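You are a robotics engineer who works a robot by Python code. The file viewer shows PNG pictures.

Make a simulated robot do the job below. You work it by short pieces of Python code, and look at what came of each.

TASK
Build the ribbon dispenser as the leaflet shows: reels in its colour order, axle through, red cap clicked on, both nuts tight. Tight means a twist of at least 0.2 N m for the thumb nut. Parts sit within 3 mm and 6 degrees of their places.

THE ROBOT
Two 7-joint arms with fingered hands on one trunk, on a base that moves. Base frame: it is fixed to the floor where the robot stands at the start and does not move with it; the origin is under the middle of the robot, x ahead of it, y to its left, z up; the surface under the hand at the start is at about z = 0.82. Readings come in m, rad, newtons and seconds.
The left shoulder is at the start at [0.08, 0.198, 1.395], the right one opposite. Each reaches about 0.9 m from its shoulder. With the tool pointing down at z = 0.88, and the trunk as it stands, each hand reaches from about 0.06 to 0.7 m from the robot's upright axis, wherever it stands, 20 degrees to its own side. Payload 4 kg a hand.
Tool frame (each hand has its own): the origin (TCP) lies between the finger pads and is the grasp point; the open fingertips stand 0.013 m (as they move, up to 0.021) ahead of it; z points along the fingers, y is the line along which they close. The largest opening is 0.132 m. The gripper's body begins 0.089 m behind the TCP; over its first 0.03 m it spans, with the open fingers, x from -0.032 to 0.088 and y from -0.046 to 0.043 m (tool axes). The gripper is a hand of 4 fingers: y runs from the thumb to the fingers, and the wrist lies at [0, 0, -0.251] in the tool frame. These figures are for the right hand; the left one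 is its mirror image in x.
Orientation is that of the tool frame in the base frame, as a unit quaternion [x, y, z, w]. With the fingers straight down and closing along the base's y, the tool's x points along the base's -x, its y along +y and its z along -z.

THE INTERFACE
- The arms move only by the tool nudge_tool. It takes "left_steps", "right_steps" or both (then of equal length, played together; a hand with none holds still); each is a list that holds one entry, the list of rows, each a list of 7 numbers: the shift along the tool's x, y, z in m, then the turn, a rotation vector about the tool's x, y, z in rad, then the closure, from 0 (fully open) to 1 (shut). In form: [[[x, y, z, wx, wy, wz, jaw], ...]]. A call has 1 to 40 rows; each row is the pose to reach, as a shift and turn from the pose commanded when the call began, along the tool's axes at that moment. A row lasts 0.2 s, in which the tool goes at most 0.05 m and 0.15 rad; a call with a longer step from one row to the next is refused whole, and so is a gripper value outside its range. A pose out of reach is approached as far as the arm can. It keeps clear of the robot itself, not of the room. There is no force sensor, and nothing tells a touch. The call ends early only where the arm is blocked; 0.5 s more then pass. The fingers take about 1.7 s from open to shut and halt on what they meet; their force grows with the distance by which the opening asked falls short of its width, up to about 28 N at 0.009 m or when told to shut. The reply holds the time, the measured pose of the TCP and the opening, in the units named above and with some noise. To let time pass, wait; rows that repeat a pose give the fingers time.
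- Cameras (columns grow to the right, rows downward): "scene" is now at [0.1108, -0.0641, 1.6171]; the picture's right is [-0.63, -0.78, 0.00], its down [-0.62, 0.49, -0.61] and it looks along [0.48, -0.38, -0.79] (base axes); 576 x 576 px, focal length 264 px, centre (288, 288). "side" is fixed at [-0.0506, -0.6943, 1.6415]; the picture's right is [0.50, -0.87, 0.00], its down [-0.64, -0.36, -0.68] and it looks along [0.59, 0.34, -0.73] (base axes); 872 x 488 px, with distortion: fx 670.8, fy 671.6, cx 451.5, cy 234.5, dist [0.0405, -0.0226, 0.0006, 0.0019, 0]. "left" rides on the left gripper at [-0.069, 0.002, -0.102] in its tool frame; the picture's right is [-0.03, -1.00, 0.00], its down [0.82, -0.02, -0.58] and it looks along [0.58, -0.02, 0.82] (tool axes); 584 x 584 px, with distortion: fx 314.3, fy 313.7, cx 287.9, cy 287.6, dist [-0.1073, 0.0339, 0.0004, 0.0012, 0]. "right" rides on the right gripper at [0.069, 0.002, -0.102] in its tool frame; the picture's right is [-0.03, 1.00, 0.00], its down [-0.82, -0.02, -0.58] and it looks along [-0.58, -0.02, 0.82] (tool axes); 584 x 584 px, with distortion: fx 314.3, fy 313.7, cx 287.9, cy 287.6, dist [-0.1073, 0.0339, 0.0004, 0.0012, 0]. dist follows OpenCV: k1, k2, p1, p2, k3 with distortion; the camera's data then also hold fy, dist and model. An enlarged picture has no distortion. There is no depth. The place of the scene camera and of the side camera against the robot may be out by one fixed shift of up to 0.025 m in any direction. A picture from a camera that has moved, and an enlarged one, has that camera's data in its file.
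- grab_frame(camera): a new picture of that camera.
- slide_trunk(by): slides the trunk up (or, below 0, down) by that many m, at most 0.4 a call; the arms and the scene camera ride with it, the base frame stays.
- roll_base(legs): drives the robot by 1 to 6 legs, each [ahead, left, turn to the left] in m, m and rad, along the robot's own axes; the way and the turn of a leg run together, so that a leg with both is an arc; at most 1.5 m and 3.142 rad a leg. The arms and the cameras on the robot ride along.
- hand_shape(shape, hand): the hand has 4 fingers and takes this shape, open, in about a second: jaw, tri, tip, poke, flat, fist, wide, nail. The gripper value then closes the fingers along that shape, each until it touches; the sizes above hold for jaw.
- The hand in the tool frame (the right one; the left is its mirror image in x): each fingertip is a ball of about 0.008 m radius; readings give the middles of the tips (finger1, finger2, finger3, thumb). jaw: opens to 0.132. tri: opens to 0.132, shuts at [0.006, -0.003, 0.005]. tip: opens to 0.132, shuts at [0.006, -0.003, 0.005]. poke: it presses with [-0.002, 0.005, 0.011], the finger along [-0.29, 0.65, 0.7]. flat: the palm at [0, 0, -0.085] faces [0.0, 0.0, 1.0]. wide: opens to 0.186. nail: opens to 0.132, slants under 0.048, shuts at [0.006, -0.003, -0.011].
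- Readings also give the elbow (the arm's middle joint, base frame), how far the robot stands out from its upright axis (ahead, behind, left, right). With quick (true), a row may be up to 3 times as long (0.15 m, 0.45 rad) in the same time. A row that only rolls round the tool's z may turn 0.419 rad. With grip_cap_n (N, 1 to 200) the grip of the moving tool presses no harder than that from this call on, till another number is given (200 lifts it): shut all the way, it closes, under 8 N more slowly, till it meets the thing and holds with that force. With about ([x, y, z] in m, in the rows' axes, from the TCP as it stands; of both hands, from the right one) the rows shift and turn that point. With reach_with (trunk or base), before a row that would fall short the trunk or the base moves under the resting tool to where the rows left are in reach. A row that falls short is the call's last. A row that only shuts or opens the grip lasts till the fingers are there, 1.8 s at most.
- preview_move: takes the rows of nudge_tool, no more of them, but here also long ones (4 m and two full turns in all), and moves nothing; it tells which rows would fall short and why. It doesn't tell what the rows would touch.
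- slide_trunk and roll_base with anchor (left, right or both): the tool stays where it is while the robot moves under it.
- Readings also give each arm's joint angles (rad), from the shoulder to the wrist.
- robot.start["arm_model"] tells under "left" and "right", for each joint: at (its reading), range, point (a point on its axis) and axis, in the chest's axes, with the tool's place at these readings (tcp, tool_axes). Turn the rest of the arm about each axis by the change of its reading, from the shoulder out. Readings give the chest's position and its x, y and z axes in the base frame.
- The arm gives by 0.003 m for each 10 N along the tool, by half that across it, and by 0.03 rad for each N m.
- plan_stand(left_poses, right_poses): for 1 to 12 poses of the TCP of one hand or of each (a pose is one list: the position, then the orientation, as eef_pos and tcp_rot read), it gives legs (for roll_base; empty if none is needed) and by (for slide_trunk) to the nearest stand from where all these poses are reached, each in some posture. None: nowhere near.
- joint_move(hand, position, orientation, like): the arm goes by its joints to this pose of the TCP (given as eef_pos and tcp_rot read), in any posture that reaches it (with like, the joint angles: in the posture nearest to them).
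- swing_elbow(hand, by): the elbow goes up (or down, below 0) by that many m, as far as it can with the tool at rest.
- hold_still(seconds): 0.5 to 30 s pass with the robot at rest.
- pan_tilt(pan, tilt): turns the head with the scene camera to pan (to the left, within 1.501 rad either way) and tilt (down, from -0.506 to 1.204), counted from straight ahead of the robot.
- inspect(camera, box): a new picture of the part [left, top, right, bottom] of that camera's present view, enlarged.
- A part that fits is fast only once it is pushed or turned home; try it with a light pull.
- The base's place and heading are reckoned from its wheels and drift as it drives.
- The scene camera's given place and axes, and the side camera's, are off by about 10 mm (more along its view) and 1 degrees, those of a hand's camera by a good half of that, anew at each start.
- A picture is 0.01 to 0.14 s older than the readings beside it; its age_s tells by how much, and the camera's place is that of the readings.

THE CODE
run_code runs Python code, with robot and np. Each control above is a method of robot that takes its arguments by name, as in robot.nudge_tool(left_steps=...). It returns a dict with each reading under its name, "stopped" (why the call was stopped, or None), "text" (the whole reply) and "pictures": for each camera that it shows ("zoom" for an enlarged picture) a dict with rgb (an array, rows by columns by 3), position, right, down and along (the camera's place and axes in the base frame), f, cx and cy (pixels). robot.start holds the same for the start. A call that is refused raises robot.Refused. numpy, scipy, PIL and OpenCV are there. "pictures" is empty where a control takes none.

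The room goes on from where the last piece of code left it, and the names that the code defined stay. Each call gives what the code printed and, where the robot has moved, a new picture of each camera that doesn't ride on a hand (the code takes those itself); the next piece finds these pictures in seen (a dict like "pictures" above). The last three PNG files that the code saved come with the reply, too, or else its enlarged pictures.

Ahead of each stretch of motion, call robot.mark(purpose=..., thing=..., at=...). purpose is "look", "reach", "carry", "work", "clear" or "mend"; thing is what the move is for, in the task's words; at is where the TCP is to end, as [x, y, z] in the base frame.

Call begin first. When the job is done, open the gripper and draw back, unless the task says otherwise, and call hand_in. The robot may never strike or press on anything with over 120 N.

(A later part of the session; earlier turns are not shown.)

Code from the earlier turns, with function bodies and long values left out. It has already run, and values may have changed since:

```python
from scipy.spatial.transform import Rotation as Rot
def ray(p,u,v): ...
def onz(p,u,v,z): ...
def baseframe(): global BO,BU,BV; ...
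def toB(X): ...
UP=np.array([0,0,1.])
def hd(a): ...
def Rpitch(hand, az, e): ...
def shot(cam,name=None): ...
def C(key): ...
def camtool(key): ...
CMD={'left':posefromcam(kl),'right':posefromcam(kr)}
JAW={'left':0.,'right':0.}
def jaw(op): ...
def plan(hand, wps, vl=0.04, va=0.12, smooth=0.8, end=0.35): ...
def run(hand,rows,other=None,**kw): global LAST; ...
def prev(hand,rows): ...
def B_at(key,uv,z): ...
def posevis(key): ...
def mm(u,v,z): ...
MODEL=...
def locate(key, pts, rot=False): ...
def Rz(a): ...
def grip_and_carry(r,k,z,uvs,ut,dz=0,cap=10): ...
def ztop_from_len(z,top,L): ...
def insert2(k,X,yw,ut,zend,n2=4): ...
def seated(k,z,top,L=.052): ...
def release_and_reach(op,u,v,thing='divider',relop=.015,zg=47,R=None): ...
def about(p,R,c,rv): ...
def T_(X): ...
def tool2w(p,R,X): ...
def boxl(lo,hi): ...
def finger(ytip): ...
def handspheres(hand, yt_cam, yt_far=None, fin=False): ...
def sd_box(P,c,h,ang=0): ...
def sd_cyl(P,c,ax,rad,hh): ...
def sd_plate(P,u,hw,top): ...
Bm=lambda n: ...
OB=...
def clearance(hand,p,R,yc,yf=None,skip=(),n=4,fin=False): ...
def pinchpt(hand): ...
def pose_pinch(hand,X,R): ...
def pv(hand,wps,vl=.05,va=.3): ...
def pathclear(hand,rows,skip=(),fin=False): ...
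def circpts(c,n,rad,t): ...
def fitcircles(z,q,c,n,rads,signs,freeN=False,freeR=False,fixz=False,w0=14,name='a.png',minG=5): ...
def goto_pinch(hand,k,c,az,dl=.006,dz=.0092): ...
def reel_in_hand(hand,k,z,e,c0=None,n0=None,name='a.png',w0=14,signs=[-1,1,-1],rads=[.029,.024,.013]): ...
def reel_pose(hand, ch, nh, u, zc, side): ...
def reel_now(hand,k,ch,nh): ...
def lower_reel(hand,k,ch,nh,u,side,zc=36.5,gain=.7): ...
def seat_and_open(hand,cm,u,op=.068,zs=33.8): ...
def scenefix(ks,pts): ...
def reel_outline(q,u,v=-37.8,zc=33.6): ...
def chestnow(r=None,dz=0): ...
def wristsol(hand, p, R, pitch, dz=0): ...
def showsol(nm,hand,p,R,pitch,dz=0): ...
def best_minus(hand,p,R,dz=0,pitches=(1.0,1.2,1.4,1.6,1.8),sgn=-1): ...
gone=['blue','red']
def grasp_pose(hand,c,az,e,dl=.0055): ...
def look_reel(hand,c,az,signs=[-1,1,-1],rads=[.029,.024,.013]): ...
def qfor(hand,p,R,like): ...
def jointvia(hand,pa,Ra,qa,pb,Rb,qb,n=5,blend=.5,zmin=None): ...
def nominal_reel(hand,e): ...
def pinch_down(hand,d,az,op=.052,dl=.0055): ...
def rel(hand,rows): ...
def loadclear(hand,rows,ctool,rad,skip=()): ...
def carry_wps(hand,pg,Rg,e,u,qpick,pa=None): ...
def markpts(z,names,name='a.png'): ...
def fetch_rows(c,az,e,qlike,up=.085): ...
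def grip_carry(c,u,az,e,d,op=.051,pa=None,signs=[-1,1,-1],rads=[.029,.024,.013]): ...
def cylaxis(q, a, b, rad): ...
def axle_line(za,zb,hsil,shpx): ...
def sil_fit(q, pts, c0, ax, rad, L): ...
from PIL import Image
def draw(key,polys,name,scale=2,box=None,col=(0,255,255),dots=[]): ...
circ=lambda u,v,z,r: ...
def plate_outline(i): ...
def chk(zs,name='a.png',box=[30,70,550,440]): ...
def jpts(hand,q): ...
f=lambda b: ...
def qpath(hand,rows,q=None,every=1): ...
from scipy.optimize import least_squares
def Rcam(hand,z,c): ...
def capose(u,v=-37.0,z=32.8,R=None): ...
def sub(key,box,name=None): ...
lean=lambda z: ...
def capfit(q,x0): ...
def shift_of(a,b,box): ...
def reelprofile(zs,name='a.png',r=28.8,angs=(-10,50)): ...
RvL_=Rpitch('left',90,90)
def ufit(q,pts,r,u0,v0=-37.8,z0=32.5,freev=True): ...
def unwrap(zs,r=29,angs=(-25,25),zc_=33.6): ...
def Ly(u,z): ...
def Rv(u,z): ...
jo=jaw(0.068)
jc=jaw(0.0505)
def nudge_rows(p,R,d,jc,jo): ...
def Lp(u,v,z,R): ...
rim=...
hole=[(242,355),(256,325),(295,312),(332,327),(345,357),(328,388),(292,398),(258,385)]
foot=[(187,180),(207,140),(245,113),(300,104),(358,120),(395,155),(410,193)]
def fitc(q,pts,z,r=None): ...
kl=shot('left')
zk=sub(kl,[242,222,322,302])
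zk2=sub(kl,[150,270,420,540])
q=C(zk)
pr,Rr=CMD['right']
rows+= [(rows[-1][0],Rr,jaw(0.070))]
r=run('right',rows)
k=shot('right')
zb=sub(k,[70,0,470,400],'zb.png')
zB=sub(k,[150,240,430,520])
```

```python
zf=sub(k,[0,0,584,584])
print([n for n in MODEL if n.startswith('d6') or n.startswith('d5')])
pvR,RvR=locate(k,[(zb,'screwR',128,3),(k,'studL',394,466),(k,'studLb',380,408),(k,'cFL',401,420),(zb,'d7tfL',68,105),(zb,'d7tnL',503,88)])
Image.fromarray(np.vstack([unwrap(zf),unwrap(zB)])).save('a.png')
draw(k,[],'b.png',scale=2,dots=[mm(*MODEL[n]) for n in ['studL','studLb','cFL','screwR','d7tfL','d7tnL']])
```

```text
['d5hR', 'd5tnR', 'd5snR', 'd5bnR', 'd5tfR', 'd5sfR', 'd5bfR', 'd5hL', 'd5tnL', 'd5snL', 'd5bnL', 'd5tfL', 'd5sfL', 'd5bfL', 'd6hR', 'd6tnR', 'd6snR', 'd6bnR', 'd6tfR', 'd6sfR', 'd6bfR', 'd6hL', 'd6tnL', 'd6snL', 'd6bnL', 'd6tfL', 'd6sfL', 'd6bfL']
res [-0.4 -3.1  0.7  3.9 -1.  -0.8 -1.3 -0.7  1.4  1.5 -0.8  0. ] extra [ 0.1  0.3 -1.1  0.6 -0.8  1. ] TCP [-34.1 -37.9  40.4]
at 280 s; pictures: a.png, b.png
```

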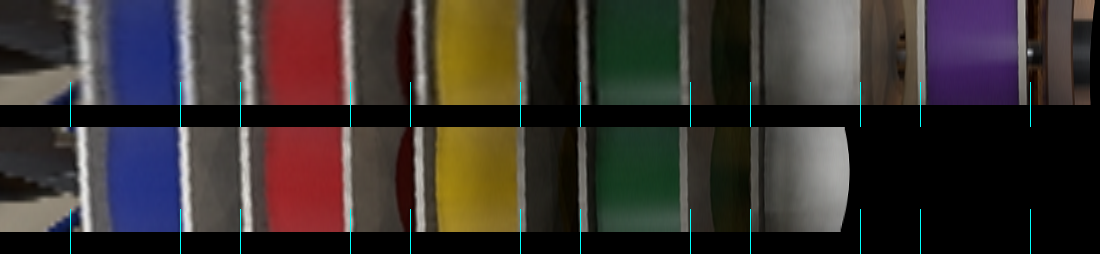

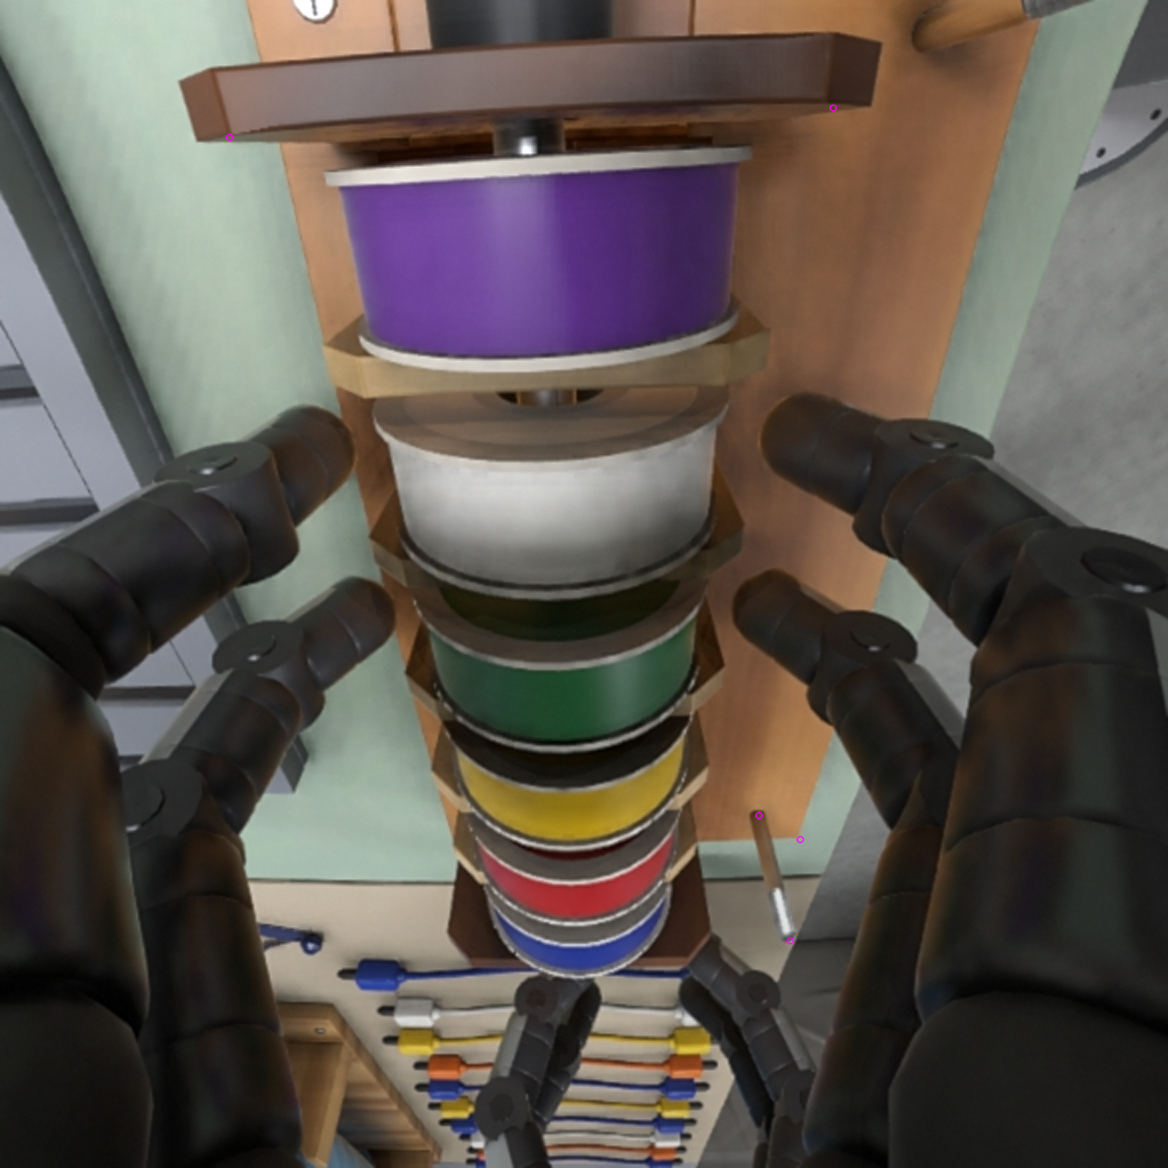

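```python
o,Rc=chestnow()
m_=robot.start['arm_model']['right']
print(np.round(m_['range'],2).tolist())
sh=o+Rc@np.array(m_['point'][1]); print('shoulder',toB(sh)*1000,[np.round(p,3).tolist() for p in m_['point']])
f_=lambda b: None if b is None else (round(float(b[0]),2),np.round(b[1],2).tolist())
for nm,X in (('sp2',mm(-333.5,458.2,-3)),('nut2',mm(-391.9,458.4,-8))):
  for dz in (0,-0.1,-0.2,-0.28,-0.35):
    best=None
    for e in range(90,15,-5):
        R=Rpitch('right',3,e); p=pose_pinch('right',X,R)
        b=best_minus('right',p,R,dz=dz,sgn=-1)
        if b is not None and b[0]>0.2: best=(e,f_(b)); break
    print(nm,dz,best)
```

```text
[[-1.87, 1.87], [-1.15, 2.16], [-0.45, 1.66], [0.03, 2.57], [-2.86, 2.86], [-2.86, 2.86], [-3.0, 3.0]]
shoulder [-385.7348 -245.1115  551.2228] [[0.077, -0.196, 0.101], [0.077, -0.196, 0.0], [-0.003, -0.128, -0.131], [0.08, -0.198, -0.264], [0.159, -0.265, -0.251], [0.3, -0.383, -0.155], [0.3, -0.383, -0.225]]
sp2 0 (45, (0.28, [0.32, 0.9, -0.1, 0.32, 0.04, -0.39, 1.75]))
sp2 -0.1 (60, (0.39, [0.32, 0.87, 0.19, 0.42, 0.29, -1.12, 1.91]))
sp2 -0.2 (70, (0.25, [0.32, 1.23, 0.06, 0.28, 0.41, -1.44, 2.01]))
sp2 -0.28 (70, (0.28, [0.32, 1.2, 0.24, 0.31, 0.5, -1.68, 2.11]))
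sp2 -0.35 (70, (0.25, [0.32, 1.32, 0.24, 0.29, 0.56, -1.81, 2.16]))
nut2 0 (40, (0.36, [0.43, 0.77, -0.03, 0.39, 0.32, -0.32, 1.37]))
nut2 -0.1 (60, (0.39, [0.42, 0.86, 0.18, 0.42, 0.35, -1.11, 1.78]))
nut2 -0.2 (70, (0.26, [0.41, 1.2, 0.07, 0.29, 0.44, -1.44, 1.91]))
nut2 -0.28 (70, (0.29, [0.41, 1.17, 0.25, 0.33, 0.54, -1.69, 2.02]))
nut2 -0.35 (70, (0.27, [0.41, 1.29, 0.27, 0.3, 0.6, -1.82, 2.08]))
at 280 s; pictures: none, as the robot has not moved
```

```python
skip=tuple(gone)+('axle','cap','sp1','sp2','stud-1','base')
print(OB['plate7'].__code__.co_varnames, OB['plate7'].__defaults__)
def boxd(lo,hi):
    lo=np.array(lo,float); hi=np.array(hi,float)
    return lambda P: np.linalg.norm(np.maximum(np.maximum(lo-P,P-hi),0),axis=-1)
def cylu(u0,u1,v,z,r):
    return lambda P: np.hypot(np.maximum(np.maximum(u0-P[...,0],P[...,0]-u1),0),np.maximum(np.hypot(P[...,1]-v,P[...,2]-z)-r,0))
print(OB['plate7'](np.array([[-102.,-90,30]])),OB['reel6'](np.array([[-85.,-37.8,70]])))
OB['head']=cylu(-129,-105,-38,32.5,12); OB['capon']=cylu(107.5,125.6,-36.5,32.5,12)
for e in (60,65,70):
  for az in (-100,-120,-135,-150,-165,180,165):
    R=Rpitch('right',az,e); p=pose_pinch('right',mm(-112.2,-103.9,14),R)
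    c=clearance('right',p,R,23,23,skip=skip,n=2)
    print(e,az,c,[ (dz,f_(best_minus('right',p,R,dz=dz,sgn=-1))) for dz in (0,-0.15)])
```

```text
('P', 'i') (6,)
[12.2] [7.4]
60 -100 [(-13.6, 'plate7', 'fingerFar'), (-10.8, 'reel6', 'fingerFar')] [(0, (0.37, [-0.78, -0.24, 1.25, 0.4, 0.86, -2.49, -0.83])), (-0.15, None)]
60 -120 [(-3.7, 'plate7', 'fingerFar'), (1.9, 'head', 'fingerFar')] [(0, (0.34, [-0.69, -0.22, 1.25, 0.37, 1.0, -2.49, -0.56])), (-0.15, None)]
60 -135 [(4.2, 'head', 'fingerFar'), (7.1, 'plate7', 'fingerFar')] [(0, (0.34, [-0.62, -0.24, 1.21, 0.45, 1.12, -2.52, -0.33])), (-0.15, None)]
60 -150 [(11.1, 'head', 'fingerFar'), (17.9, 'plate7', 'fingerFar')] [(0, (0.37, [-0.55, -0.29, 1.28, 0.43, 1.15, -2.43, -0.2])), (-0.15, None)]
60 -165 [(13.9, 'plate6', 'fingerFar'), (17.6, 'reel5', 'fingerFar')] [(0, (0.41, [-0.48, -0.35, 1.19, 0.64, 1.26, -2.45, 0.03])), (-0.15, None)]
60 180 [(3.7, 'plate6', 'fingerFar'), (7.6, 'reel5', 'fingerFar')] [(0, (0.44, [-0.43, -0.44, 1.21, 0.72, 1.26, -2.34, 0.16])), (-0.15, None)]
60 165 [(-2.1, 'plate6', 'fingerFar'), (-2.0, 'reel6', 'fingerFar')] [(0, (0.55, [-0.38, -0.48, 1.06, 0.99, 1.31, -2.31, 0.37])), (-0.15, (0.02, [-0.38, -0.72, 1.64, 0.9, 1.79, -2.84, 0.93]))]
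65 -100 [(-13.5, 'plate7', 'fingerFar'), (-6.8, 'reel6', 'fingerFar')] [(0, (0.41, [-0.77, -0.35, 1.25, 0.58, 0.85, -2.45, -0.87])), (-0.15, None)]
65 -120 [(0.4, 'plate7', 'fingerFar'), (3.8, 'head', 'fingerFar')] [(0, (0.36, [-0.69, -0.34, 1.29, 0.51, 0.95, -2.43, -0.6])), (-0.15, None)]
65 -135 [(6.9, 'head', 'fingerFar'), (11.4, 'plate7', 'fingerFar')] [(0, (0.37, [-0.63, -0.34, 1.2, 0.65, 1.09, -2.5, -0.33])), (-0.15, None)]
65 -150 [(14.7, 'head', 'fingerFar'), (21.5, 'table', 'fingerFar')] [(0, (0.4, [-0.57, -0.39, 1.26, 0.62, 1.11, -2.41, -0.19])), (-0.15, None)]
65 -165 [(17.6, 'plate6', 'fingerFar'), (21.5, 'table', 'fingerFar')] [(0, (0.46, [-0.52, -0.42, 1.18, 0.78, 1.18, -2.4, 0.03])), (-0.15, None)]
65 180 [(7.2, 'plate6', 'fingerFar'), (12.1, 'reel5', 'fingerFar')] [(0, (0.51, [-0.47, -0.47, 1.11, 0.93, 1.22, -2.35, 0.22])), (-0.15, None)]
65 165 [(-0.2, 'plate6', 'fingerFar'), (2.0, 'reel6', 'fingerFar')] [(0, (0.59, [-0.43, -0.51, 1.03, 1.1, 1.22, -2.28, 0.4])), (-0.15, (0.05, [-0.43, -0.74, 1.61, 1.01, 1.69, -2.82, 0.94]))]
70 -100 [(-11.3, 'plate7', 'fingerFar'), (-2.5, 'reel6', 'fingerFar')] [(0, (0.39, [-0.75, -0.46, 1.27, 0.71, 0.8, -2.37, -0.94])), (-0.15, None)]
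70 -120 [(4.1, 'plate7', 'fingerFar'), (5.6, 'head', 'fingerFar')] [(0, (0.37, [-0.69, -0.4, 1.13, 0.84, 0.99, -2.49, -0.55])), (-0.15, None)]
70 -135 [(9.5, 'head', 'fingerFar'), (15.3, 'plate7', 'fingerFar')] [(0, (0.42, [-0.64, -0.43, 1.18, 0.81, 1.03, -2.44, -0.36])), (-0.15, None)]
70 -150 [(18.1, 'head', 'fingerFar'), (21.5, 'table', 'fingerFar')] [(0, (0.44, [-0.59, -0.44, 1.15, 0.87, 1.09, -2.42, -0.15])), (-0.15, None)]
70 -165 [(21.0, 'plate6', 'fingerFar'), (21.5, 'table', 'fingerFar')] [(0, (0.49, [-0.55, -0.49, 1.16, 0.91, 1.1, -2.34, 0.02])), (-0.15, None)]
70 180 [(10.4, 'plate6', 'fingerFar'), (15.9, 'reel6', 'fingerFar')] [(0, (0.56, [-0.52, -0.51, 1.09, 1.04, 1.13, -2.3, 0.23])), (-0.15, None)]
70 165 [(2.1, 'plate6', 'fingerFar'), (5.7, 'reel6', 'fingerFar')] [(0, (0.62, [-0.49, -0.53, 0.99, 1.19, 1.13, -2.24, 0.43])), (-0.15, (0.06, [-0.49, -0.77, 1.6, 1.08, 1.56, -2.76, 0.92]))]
at 280 s; pictures: none, as the robot has not moved
```

```python
skip0=tuple(gone)+('axle','cap')
Rs2=Rpitch('right',16,62); Xs2=mm(-333.5,458.2,-3)
ps2=pose_pinch('right',Xs2,Rs2); hov2=ps2-Rs2[:,2]*0.04; hov2h=hov2+UP*0.12
print(f_(best_minus('right',ps2,Rs2,dz=-0.12)),f_(best_minus('right',hov2h,Rs2)))
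print(clearance('right',ps2,Rs2,24,24,skip=skip0+('sp2',),n=5))
pr,Rr=CMD['right']
W=[(pr+UP*0.045,Rr,JAW['right'],0.55),(mm(-130,10,135),Rpitch('right',-65,88),jaw(0.06)),(mm(-340,170,165),Rpitch('right',-20,78),jaw(0.045)),(mm(-385,350,168),Rpitch('right',10,66),jaw(0.036)),(hov2h,Rs2,jaw(0.034),0.7)]
rr=plan('right',W,vl=0.046,va=0.13,smooth=0.8)
print(len(rr),pathclear('right',rr,skip0+('reel4','reel5')))
qpath('right',rr,every=2)
offL=np.array([0.9,1.3,1.0])
pgL=Lp(159.3,-61.7,-3.5,RvL_)
rl=plan('left',[(pgL+UP*0.012,RvL_,jaw(0.031)),(pgL,RvL_,jaw(0.029),0.6)],vl=0.012)
print(len(rl),pathclear('left',rl,skip0+('sp1',)))
prev('right',rr)
```

```text
(0.36, [0.36, 0.93, 0.17, 0.4, 0.47, -1.21, 1.62]) (0.54, [0.37, 0.72, 0.4, 0.57, 0.54, -1.45, 1.73])
[(4.5, 'table', 'fingerFar'), (7.8, 'nut2', 'fingerFar'), (25.0, 'leaffoot', 'fingerFar'), (33.6, 'leaflet', 'wrist'), (175.8, 'nut1', 'palm')]
21 [(7.9, 0, 'plate4', 'fingerFar'), (8.5, 20, 'leaflet', 'fingerFar')]
[-33. -37.  52.] [-0.64 -0.16  0.8   1.14  0.8  -2.24 -1.3 ] 0.0
[-52. -28.  94.] [-0.6  -0.23  0.94  1.18  0.93 -2.43 -1.3 ] 0.0
[-107.   -1.  123.] [-0.47 -0.35  1.04  1.28  1.07 -2.63 -1.53] 0.0
[-169.   40.  141.] [-0.3  -0.38  1.05  1.38  1.14 -2.78 -1.84] 0.0
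[-235.   90.  150.] [-0.1  -0.31  0.9   1.53  1.16 -2.85 -2.25] 0.0
[-301.  140.  159.] [ 0.11 -0.14  0.67  1.67  1.15 -2.85 -2.71] 0.0
[-348.  203.  166.] [ 0.24  0.42 -0.21  2.07  1.19 -2.86 -3.  ] 0.0207
[-368.  283.  167.] [ 0.26  0.68 -0.42  2.09  1.26 -2.86 -3.  ] 0.11
[-379.  358.  168.] [ 0.29  0.79 -0.42  2.04  1.36 -2.86 -3.  ] 0.1911
[-353.  415.  166.] [ 0.28  0.87 -0.42  1.98  1.39 -2.86 -3.  ] 0.2265
[-335.  453.  165.] [ 0.26  0.92 -0.42  1.94  1.41 -2.86 -3.  ] 0.2524
5 [(3.0, 4, 'table', 'fingerCam'), (5.9, 3, 'table', 'fingerCam')]
21 rows: right hand would fall short: row 13, 14, 15, 16, 17, 18, 19, 20, 21 (row 13: joint 6, 7 at its end (1 is at the shoulder); short by 0.017 m and 0.052 rad; another posture of the arm reaches the last pose; with reach_with the robot looks for a place from which the rows are in reach)
right fingertips at the last pose, as now bent (base frame): [[0.822, -0.763, 1.006], [0.79, -0.758, 0.989], [0.801, -0.674, 0.99], [0.833, -0.678, 1.007]]
at 280 s; pictures: scene, side
```

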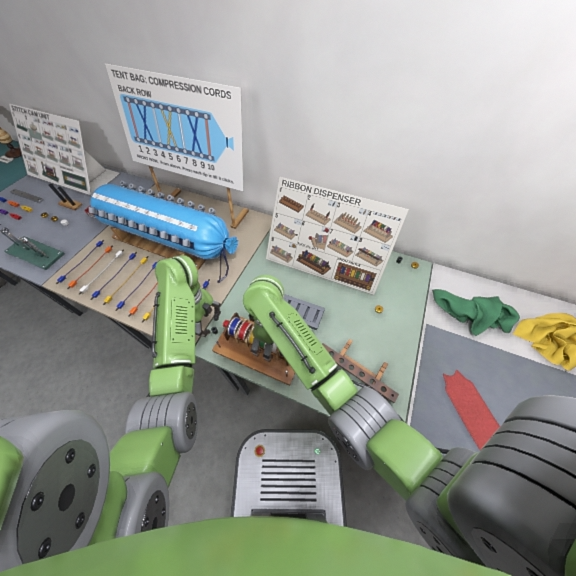

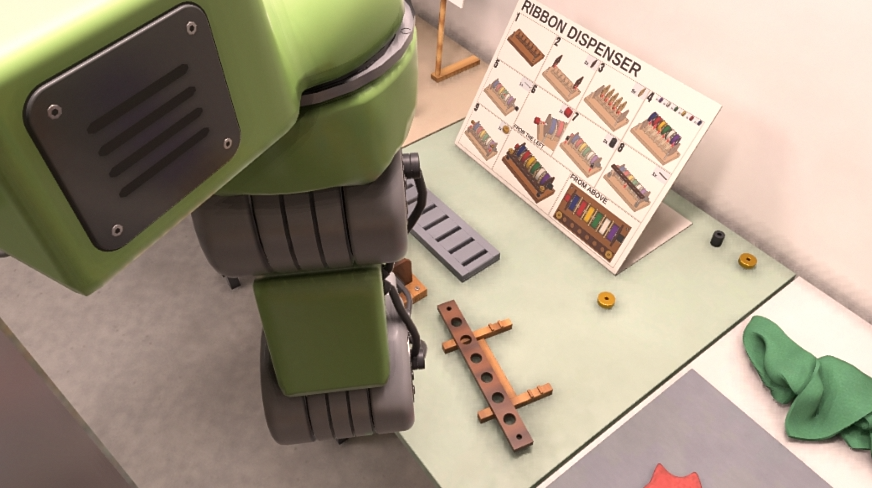

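```python
def Rtilt(hand,az,tilt,taz):
    # vertical hand with camera toward az, then fingers tilted by `tilt` deg toward heading taz
    h=hd(taz); axis=np.cross(-UP,h)
    return Rot.from_rotvec(axis/np.linalg.norm(axis)*np.radians(tilt)).as_matrix()@Rpitch(hand,az,90)
print(np.abs(Rtilt('right',16,28,16)-Rs2).max())
W=[(pr+UP*0.045,Rr,JAW['right'],0.55),(mm(-110,0,112),Rtilt('right',-135,6,16),jaw(0.06)),(mm(-230,70,130),Rtilt('right',-190,14,16),jaw(0.05)),(mm(-340,180,145),Rtilt('right',-250,21,16),jaw(0.04)),(mm(-400,320,158),Rtilt('right',-305,26,16),jaw(0.034)),(mm(-385,420,162),Rtilt('right',-335,28,16),jaw(0.034)),(hov2h,Rs2,jaw(0.034),0.7)]
rr=plan('right',W,vl=0.046,va=0.146,smooth=0.8)
print(len(rr),pathclear('right',rr,skip0+('reel4','reel5')))
qpath('right',rr,every=3)
print(max(Rot.from_matrix(a[1].T@b[1]).magnitude() for a,b in zip(rr[:-1],rr[1:])))
prev('right',rr)
```

```text
1.1102230246251565e-16
35 [(8.1, 0, 'plate4', 'fingerFar'), (8.5, 34, 'leaflet', 'fingerFar')]
[-33. -37.  53.] [-0.64 -0.16  0.8   1.14  0.81 -2.24 -1.3 ] 0.0
[-57. -26.  93.] [-0.6  -0.29  0.97  1.2   0.87 -2.36 -1.03] 0.0
[-98.  -6. 108.] [-0.51 -0.44  1.07  1.3   0.83 -2.35 -0.71] 0.0
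[-148.   22.  118.] [-0.37 -0.58  1.12  1.41  0.78 -2.29 -0.47] 0.0
[-201.   53.  126.] [-0.2  -0.67  1.14  1.5   0.73 -2.2  -0.27] 0.0
[-250.   90.  133.] [-0.   -0.69  1.15  1.51  0.71 -2.12 -0.08] 0.0
[-295.  135.  139.] [ 0.19 -0.63  1.17  1.44  0.73 -2.05  0.13] 0.0
[-339.  181.  145.] [ 0.33 -0.53  1.17  1.33  0.73 -1.97  0.38] 0.0
[-367.  242.  151.] [ 0.42 -0.32  1.15  1.11  0.74 -1.89  0.68] 0.0
[-393.  304.  157.] [ 0.48 -0.08  1.08  0.89  0.71 -1.77  0.99] 0.0
[-391.  381.  160.] [ 0.47  0.26  0.9   0.63  0.64 -1.6   1.33] 0.0
[-346.  446.  164.] [ 0.38  0.63  0.63  0.38  0.53 -1.39  1.64] 0.0
[-335.  453.  165.] [ 0.37  0.69  0.58  0.35  0.51 -1.36  1.68] 0.0
0.14308000000000073
35 rows: every row is in reach
right fingertips at the last pose, as now bent (base frame): [[0.822, -0.763, 1.006], [0.79, -0.758, 0.989], [0.801, -0.674, 0.99], [0.833, -0.678, 1.007]]
at 280 s; pictures: scene, side
```

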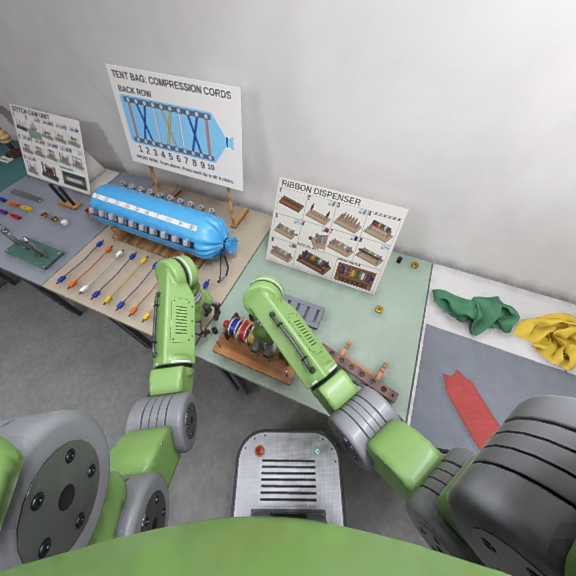

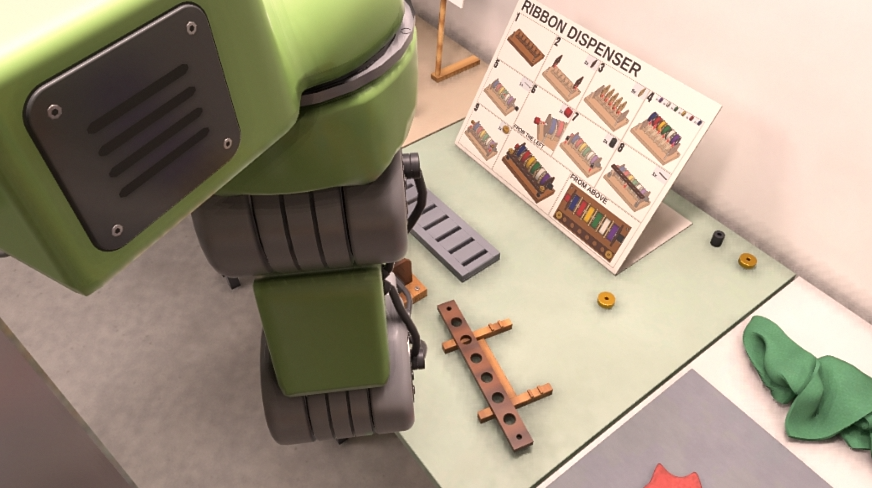

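```python
ksd=shot('side'); zsd=sub(ksd,[640,170,830,330],'zsd.png')
ks=shot('scene'); zs6=sub(ks,[385,230,455,300],'zs6.png')
hov2=ps2-Rs2[:,2]*0.05-BU*0.022; hov2h=hov2+UP*0.12
W=[(pr+UP*0.045,Rr,JAW['right'],0.55),(mm(-110,0,112),Rtilt('right',-135,6,16),jaw(0.06)),(mm(-230,70,130),Rtilt('right',-190,14,16),jaw(0.05)),(mm(-340,180,148),Rtilt('right',-250,21,16),jaw(0.04)),(mm(-400,320,164),Rtilt('right',-307,26,16),jaw(0.034)),(mm(-385,410,172),Rtilt('right',-336,28,16),jaw(0.032)),(hov2h,Rs2,jaw(0.031),0.7)]
rr=plan('right',W,vl=0.046,va=0.146,smooth=0.8)
print(len(rr),pathclear('right',rr[3:],skip0))
print(pathclear('right',[(hov2h-UP*d,Rs2,jaw(0.031)) for d in np.linspace(0,0.12,13)],skip0))
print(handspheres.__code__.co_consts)
```

```text
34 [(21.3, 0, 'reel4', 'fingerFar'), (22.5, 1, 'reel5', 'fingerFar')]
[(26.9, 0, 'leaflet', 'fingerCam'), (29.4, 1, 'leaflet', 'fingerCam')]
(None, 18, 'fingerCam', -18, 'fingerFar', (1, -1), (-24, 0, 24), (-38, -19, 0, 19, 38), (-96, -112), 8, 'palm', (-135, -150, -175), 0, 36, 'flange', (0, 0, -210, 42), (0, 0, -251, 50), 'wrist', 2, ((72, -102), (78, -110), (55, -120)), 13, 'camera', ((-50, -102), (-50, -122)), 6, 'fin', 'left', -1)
at 280 s; pictures: zsd.png, zs6.png
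```

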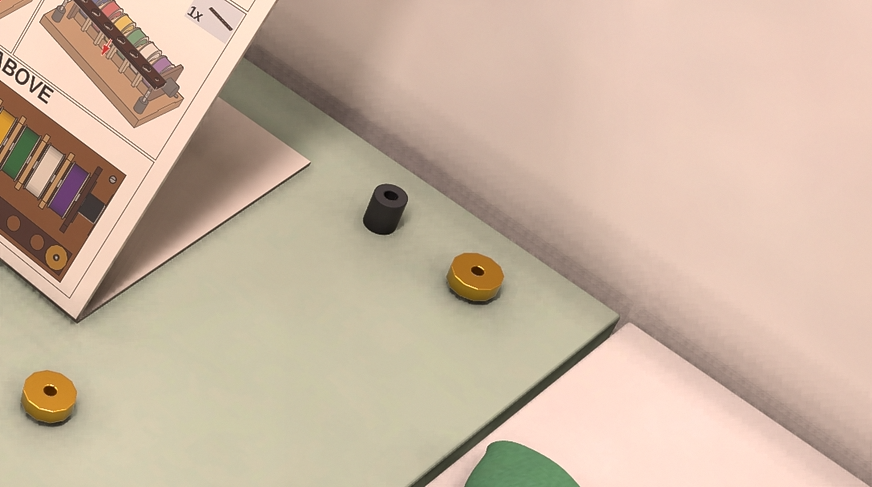

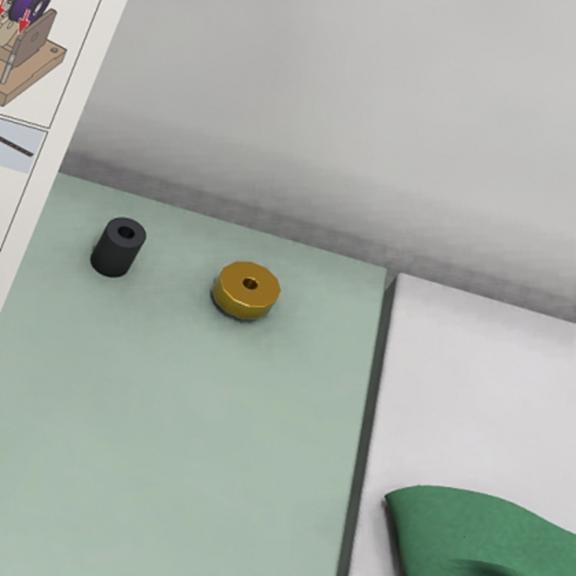

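```python
for key,pts in ((zsd,[((390,190),4.8),((477,271),-5),((618,319),-16.5),((245,60),-16.5),((50,391),-5),((310,163),-16),((78,321),-16)]),(zs6,[((125,232),4.8),((250,284),-5),((385,269),-16.5),((61,173),-16.5)])):
    print([np.round(B_at(key,p,z/1000),1).tolist() for p,z in pts])
```

```text
[[-331.0, 460.7, 4.8], [-392.0, 458.2, -5.0], [-453.6, 499.6, -16.5], [-203.2, 501.9, -16.5], [-309.9, 220.9, -5.0], [-281.6, 463.4, -16.0], [-281.7, 274.4, -16.0]]
[[-332.8, 458.3, 4.8], [-392.0, 458.9, -5.0], [-450.6, 502.8, -16.5], [-301.8, 503.5, -16.5]]
at 280 s; pictures: none, as the robot has not moved
```

```python
robot.mark(purpose='reach',thing='spacers',at=pgL.tolist())
r=run('left',rl,rr)
kl=shot('left'); zk=sub(kl,[205,235,365,395],'zk.png'); k=shot('right','r.png')
print(r['chest position'])
```

```text
t=287.6 left stop=None B=[176.1 -60.2   0.2] err(uvz)=[-0.3  2.8 -0.3] rot=[-2. -1.  3.] gap=0.0293 q=[0.143, -0.194, 0.696, 1.173, 2.452, 2.056, -1.23]
t=287.6 right stop=None B=[-360.   449.7  172.8] err(uvz)=[-1.7  1.  -1.2] rot=[ 3.  6. -2.] gap=0.0322 q=[0.41, 0.62, 0.702, 0.335, 0.552, -1.403, 1.66]
[0.073, -0.2948, 1.3906]
at 288 s; pictures: scene, side, zk.png, r.png
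```

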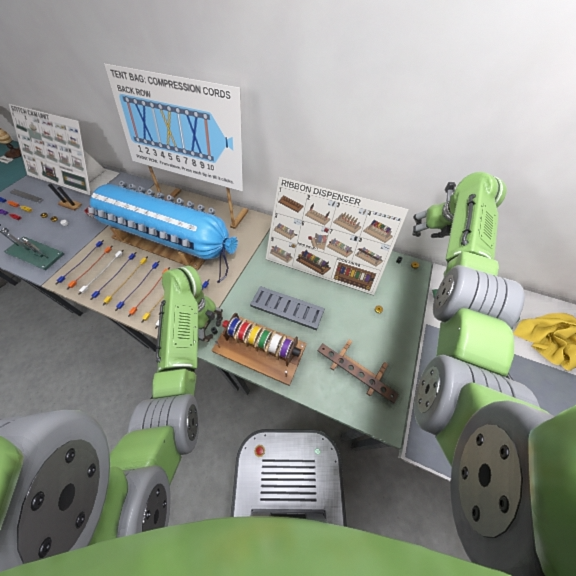

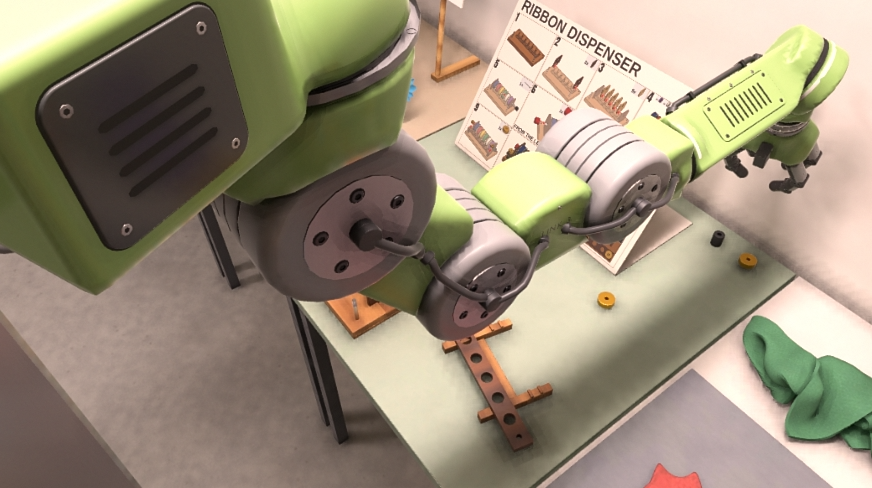

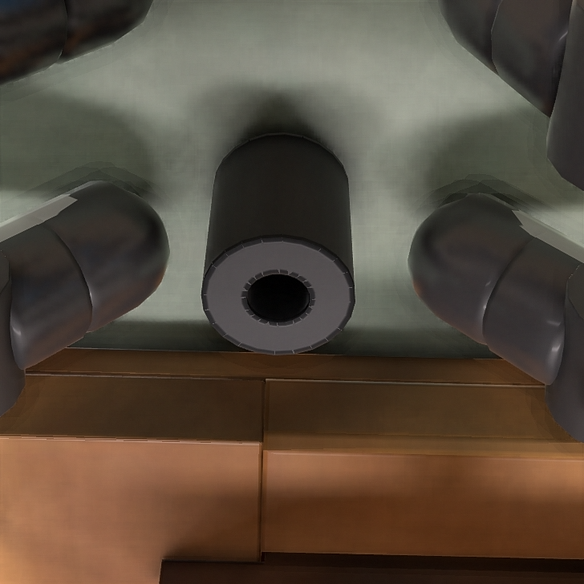

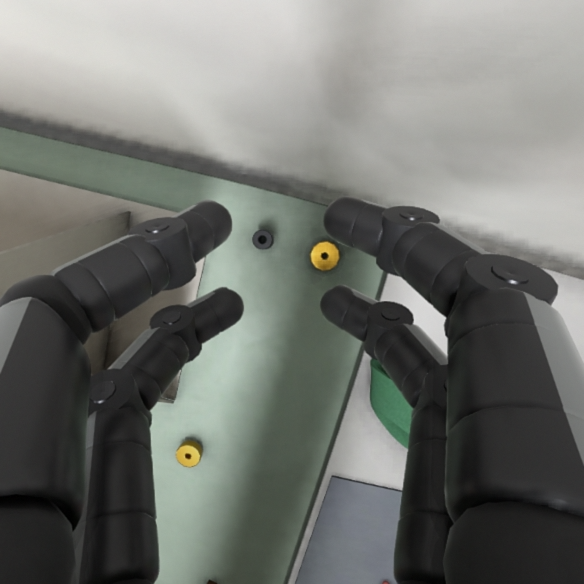

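```python
def circ3(qt,pts,r,c0,n0,freeN=False):
    # fit circle of radius r (m) in camera dict qt frame, normal n0
    n0=np.array(n0,float); e1=np.cross(n0,[0,1,0]); e1/=np.linalg.norm(e1); e2=np.cross(n0,e1)
    def resid(x):
        c=x[:3]/1000; n=n0+(e1*x[3]+e2*x[4] if freeN else 0); n=n/np.linalg.norm(n); out=[]
        for u,v in pts:
            o_,dd=ray(qt,u,v); t=(c-o_)@n/(dd@n); out.append((np.linalg.norm(o_+t*dd-c)-r)*1000)
        return np.r_[out,x[3]*0.3,x[4]*0.3]
    s=least_squares(resid,np.r_[np.array(c0)*1000,0,0]); n=n0+(e1*s.x[3]+e2*s.x[4] if freeN else 0)
    return s.x[:3],n/np.linalg.norm(n),np.abs(s.fun).max()
qt=camtool(zk)
rimp=[(202,291),(213,262),(240,242),(281,236),(320,246),(346,267),(355,297),(344,328),(318,348),(276,355),(238,345),(210,320)]
footp=[(216,175),(226,156),(250,139),(283,133),(318,143),(340,161),(348,182)]
print(circ3(qt,rimp,0.009,[0.018,0,-0.003],[0,0,1]))
print(circ3(qt,footp,0.009,[0.018,0,0.018],[0,0,1]))
print(r['left_fingertips'])
```

```text
(array([17.3941,  1.1289, -3.8939]), array([0., 0., 1.]), np.float64(0.1799033903040117))
(array([18.821 ,  1.2212, 19.7842]), array([0., 0., 1.]), np.float64(0.08122155753780176))
[[-0.0179, 0.0218, 0.0045], [0.0176, 0.0231, 0.0051], [0.0177, -0.0223, 0.0047], [-0.0173, -0.0238, 0.0055]]
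at 288 s; pictures: none, as the robot has not moved
```

```python
pl,Rl=CMD['left']
p1=pl+Rl@np.array([0,0.0012,0])
rows=[(pl+Rl@np.array([0,0.001,0]),Rl,jaw(0.024)),(p1,Rl,jaw(0.017)),(p1+UP*0.00005,Rl,jaw(0.0125)),(p1+UP*0.0001,Rl,jaw(0.0125))]
r=run('left',rows)
print(r['left_fingertips'])
kl=shot('left'); zk=sub(kl,[205,235,365,395],'zk.png')
k=shot('right'); zb=sub(k,[180,130,400,350],'zb.png')
```

```text
t=289.5 left stop=None B=[177.7 -62.9   0.6] err(uvz)=[1.3 1.3 0. ] rot=[-2. -1.  3.] gap=0.016 q=[0.147, -0.201, 0.698, 1.178, 2.452, 2.056, -1.236]
[[-0.0176, 0.0037, 0.0001], [0.0179, 0.0136, 0.0037], [0.0175, -0.014, 0.0039], [-0.0184, -0.0084, 0.0018]]
at 289 s; pictures: scene, side, zk.png, zb.png
```

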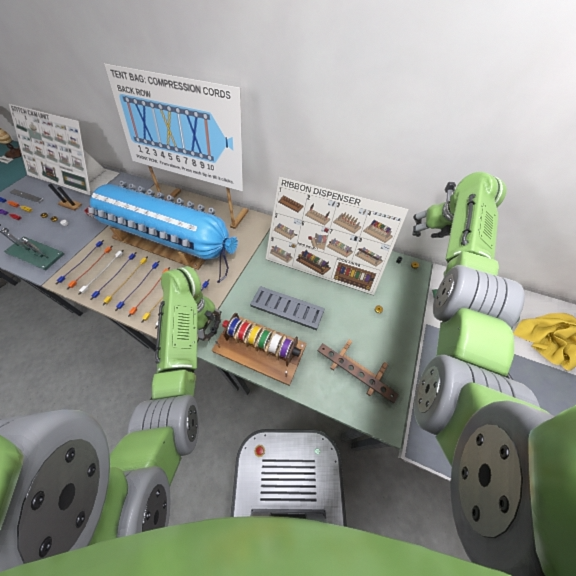

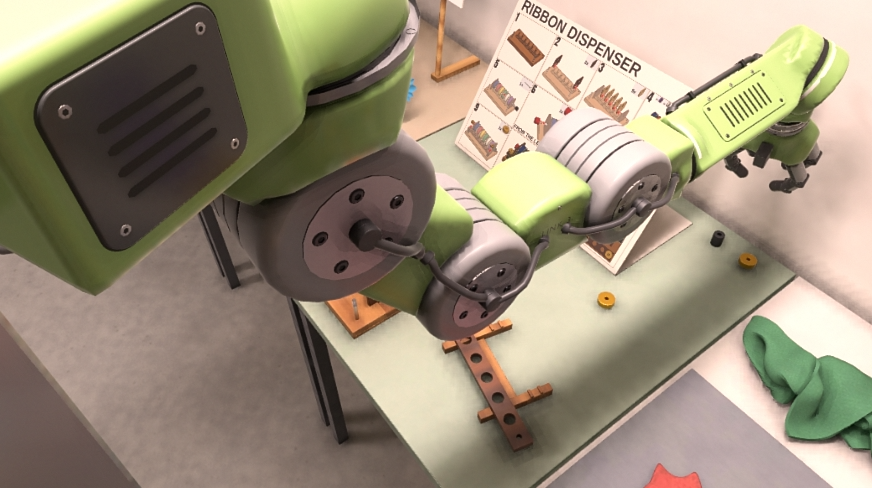

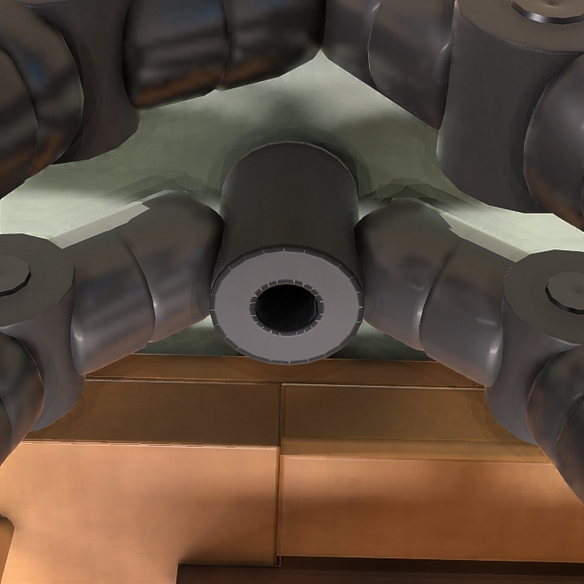

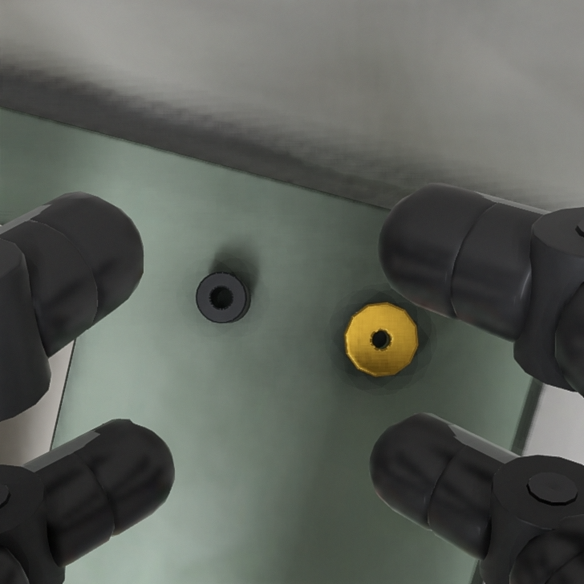

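```python
pl,Rl=CMD['left']; j=JAW['left']
RL180=Rpitch('left',180,90); offL=np.array([0.8,0.5,1.0])
tgt=Lp(112.2,-103.9,46.2+7+13,RL180)
robot.mark(purpose='carry',thing='spacer',at=Lp(112.2,-103.9,13,RL180).tolist())
W=[(pl+UP*0.03,Rpitch('left',98,90),j,0.7),(Lp(146,-80,66,Rpitch('left',135,90)),Rpitch('left',135,90),j),(Lp(120,-100,72,Rpitch('left',168,90)),Rpitch('left',168,90),j),(tgt,RL180,j)]
rows=plan('left',W,vl=0.03,va=0.14)
print(len(rows),pathclear('left',rows,skip0+('sp1',)))
r=run('left',rows)
kl=shot('left','l.png'); zk=sub(kl,[225,215,345,335],'zk.png')
ks=shot('scene'); zs=sub(ks,[195,300,255,360],'zs.png')
```

```text
13 [(13.4, 12, 'stud1', 'fingerFar'), (14.3, 0, 'table', 'fingerCam')]
t=292.6 left stop=None B=[ 111.5 -120.3   71.1] err(uvz)=[0.1 2.1 0.9] rot=[4. 7. 5.] gap=0.0162 q=[0.054, -0.454, 0.726, 1.658, 2.152, 2.498, 0.14]
at 293 s; pictures: scene, side, l.png, zk.png, zs.png
```

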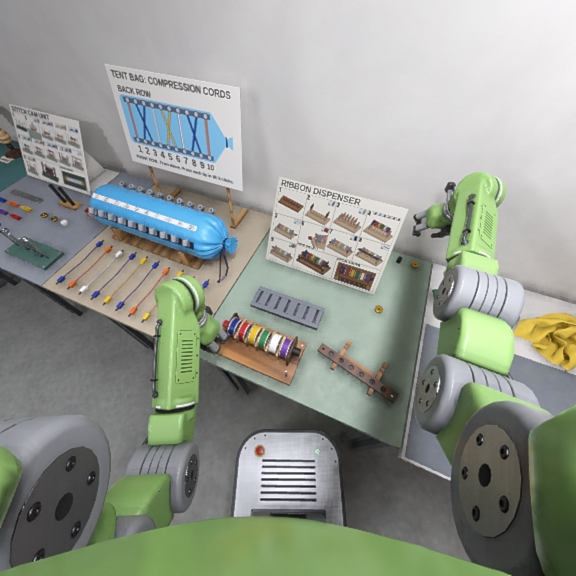

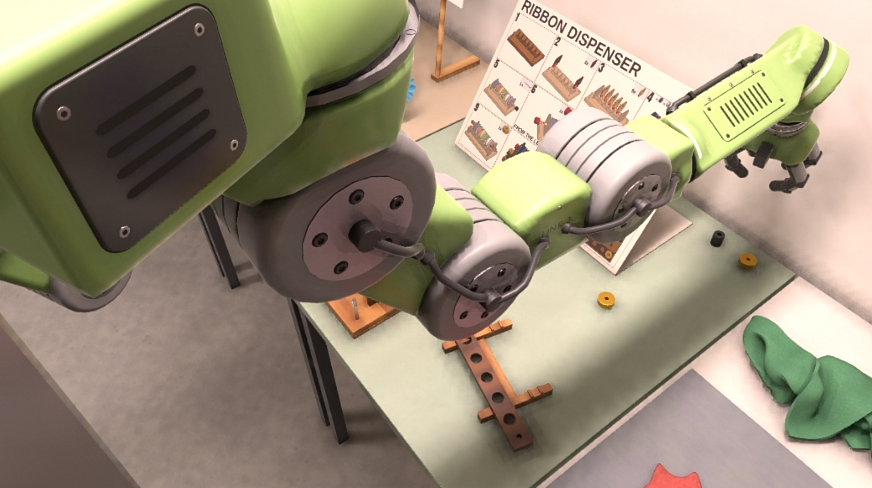

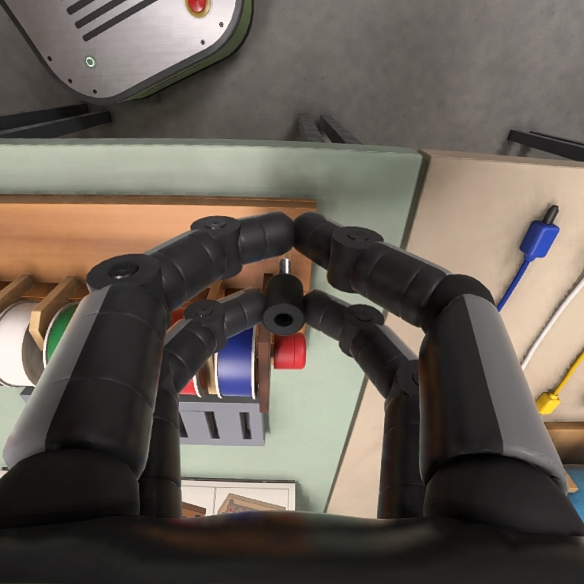

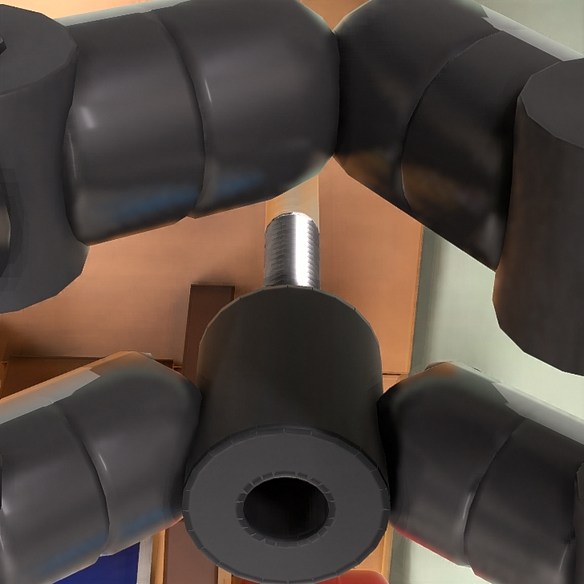

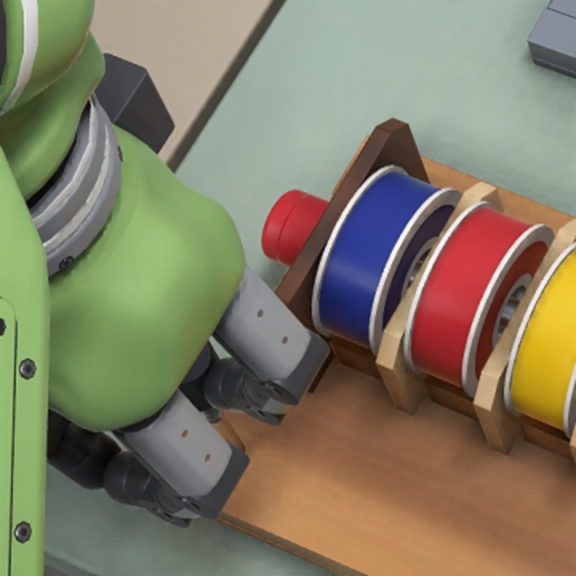

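```python
za=sub(kl,[170,180,350,360],'za.png'); zb=sub(kl,[0,180,260,440],'zb.png'); zc=sub(kl,[200,320,340,460],'zc.png')
```

```text
at 293 s; pictures: za.png, zb.png, zc.png
```

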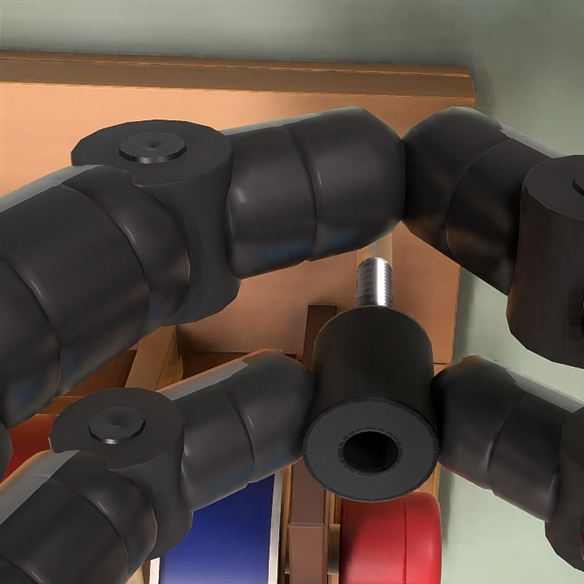

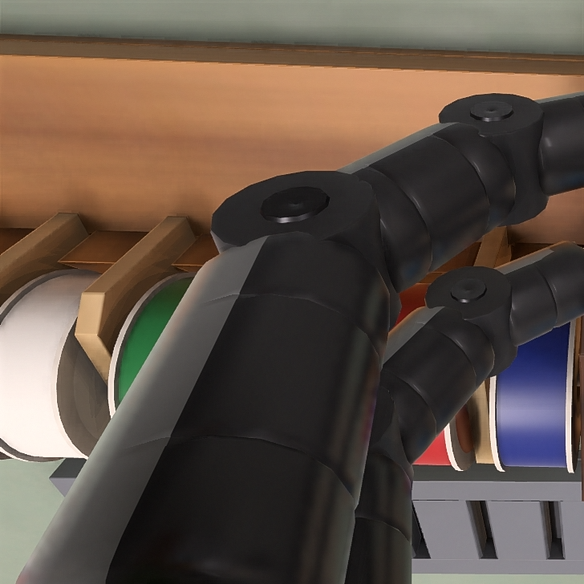

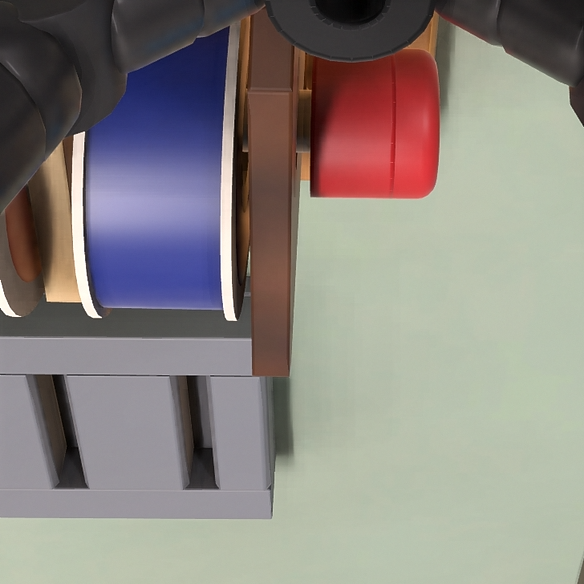

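```python
for n in ['d1tnR','d1tnL','d1tfR','d1tfL']:
    m=MODEL[n]; MODEL[n+'y']=(m[0]-1.2,m[1],m[2])
pvL,RvL=locate(kl,[(za,'cFL',476,98),(zk,'d1bnR',191,285),(zk,'d1bnL',234,286),(zc,'d1tnRy',248,89),(zc,'d1tnLy',291,89),(zc,'d1tfRy',252,376),(zc,'d1tfLy',289,376),(zb,'d5bnR',166,216),(zb,'d5bnL',187,217),(zb,'d6bnR',57,213),(zb,'d6bnL',78,213)])
q=C(zk)
def spfit(q,rimp,footp,c0,H=0.0215,r=0.009,holep=None,rh=0.00365):
    def resid(x):
        c=mm(*x[:3]); a=UP+BU*x[3]+BV*x[4]; a/=np.linalg.norm(a); out=[]
        for pts,d,rr_ in ((rimp,H-0.0004,r),(footp,0.0004,r))+(((holep,H-0.0006,rh),) if holep else ()):
            cc=c+a*d
            for u,v in pts:
                o_,dd=ray(q,u,v); t=(cc-o_)@a/(dd@a); out.append((np.linalg.norm(o_+t*dd-cc)-rr_)*1000)
        return np.r_[out,x[3]*2,x[4]*2,(x[2]-c0[2])*0.15]
    s=least_squares(resid,np.r_[c0,0,0]); return np.round(s.x,3),round(float(np.abs(s.fun).max()),2)
rimp=[(183,510),(195,468),(232,438),(289,427),(340,438),(375,468),(389,515),(376,555),(200,556)]
footp=[(203,337),(215,316),(245,294),(290,285),(335,294),(366,316),(379,342)]
xs,e_=spfit(q,rimp,footp,np.array([112.2,-103,53.8])); print(xs,e_)
hc=lambda u,v,z,r:[mm(u+r*np.cos(t),v+r*np.sin(t),z) for t in np.linspace(0,2*np.pi,60)]
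draw(zk,[hc(112.2,-103.9,z,3) for z in (0,15,31,46.2)]+[hc(xs[0],xs[1],xs[2],9),hc(xs[0],xs[1],xs[2],3.65)],'a.png',scale=3,box=[170,130,420,420])
```

```text
res [ 2.  -0.2  1.9 -3.6  2.9 -3.5 -4.8  2.2 -2.2  3.  -1.4  0.5 -1.1  1.   2.5  0.2  0.6 -0.3  2.6  0.5  0.9  1. ] extra [-2.3 -0.1 -1.3  1.3  6.1  4.3] TCP [ 110.9 -120.8   71.2]
[ 111.301 -104.48    56.215   -0.02     0.027] 0.36
at 293 s; pictures: a.png
```

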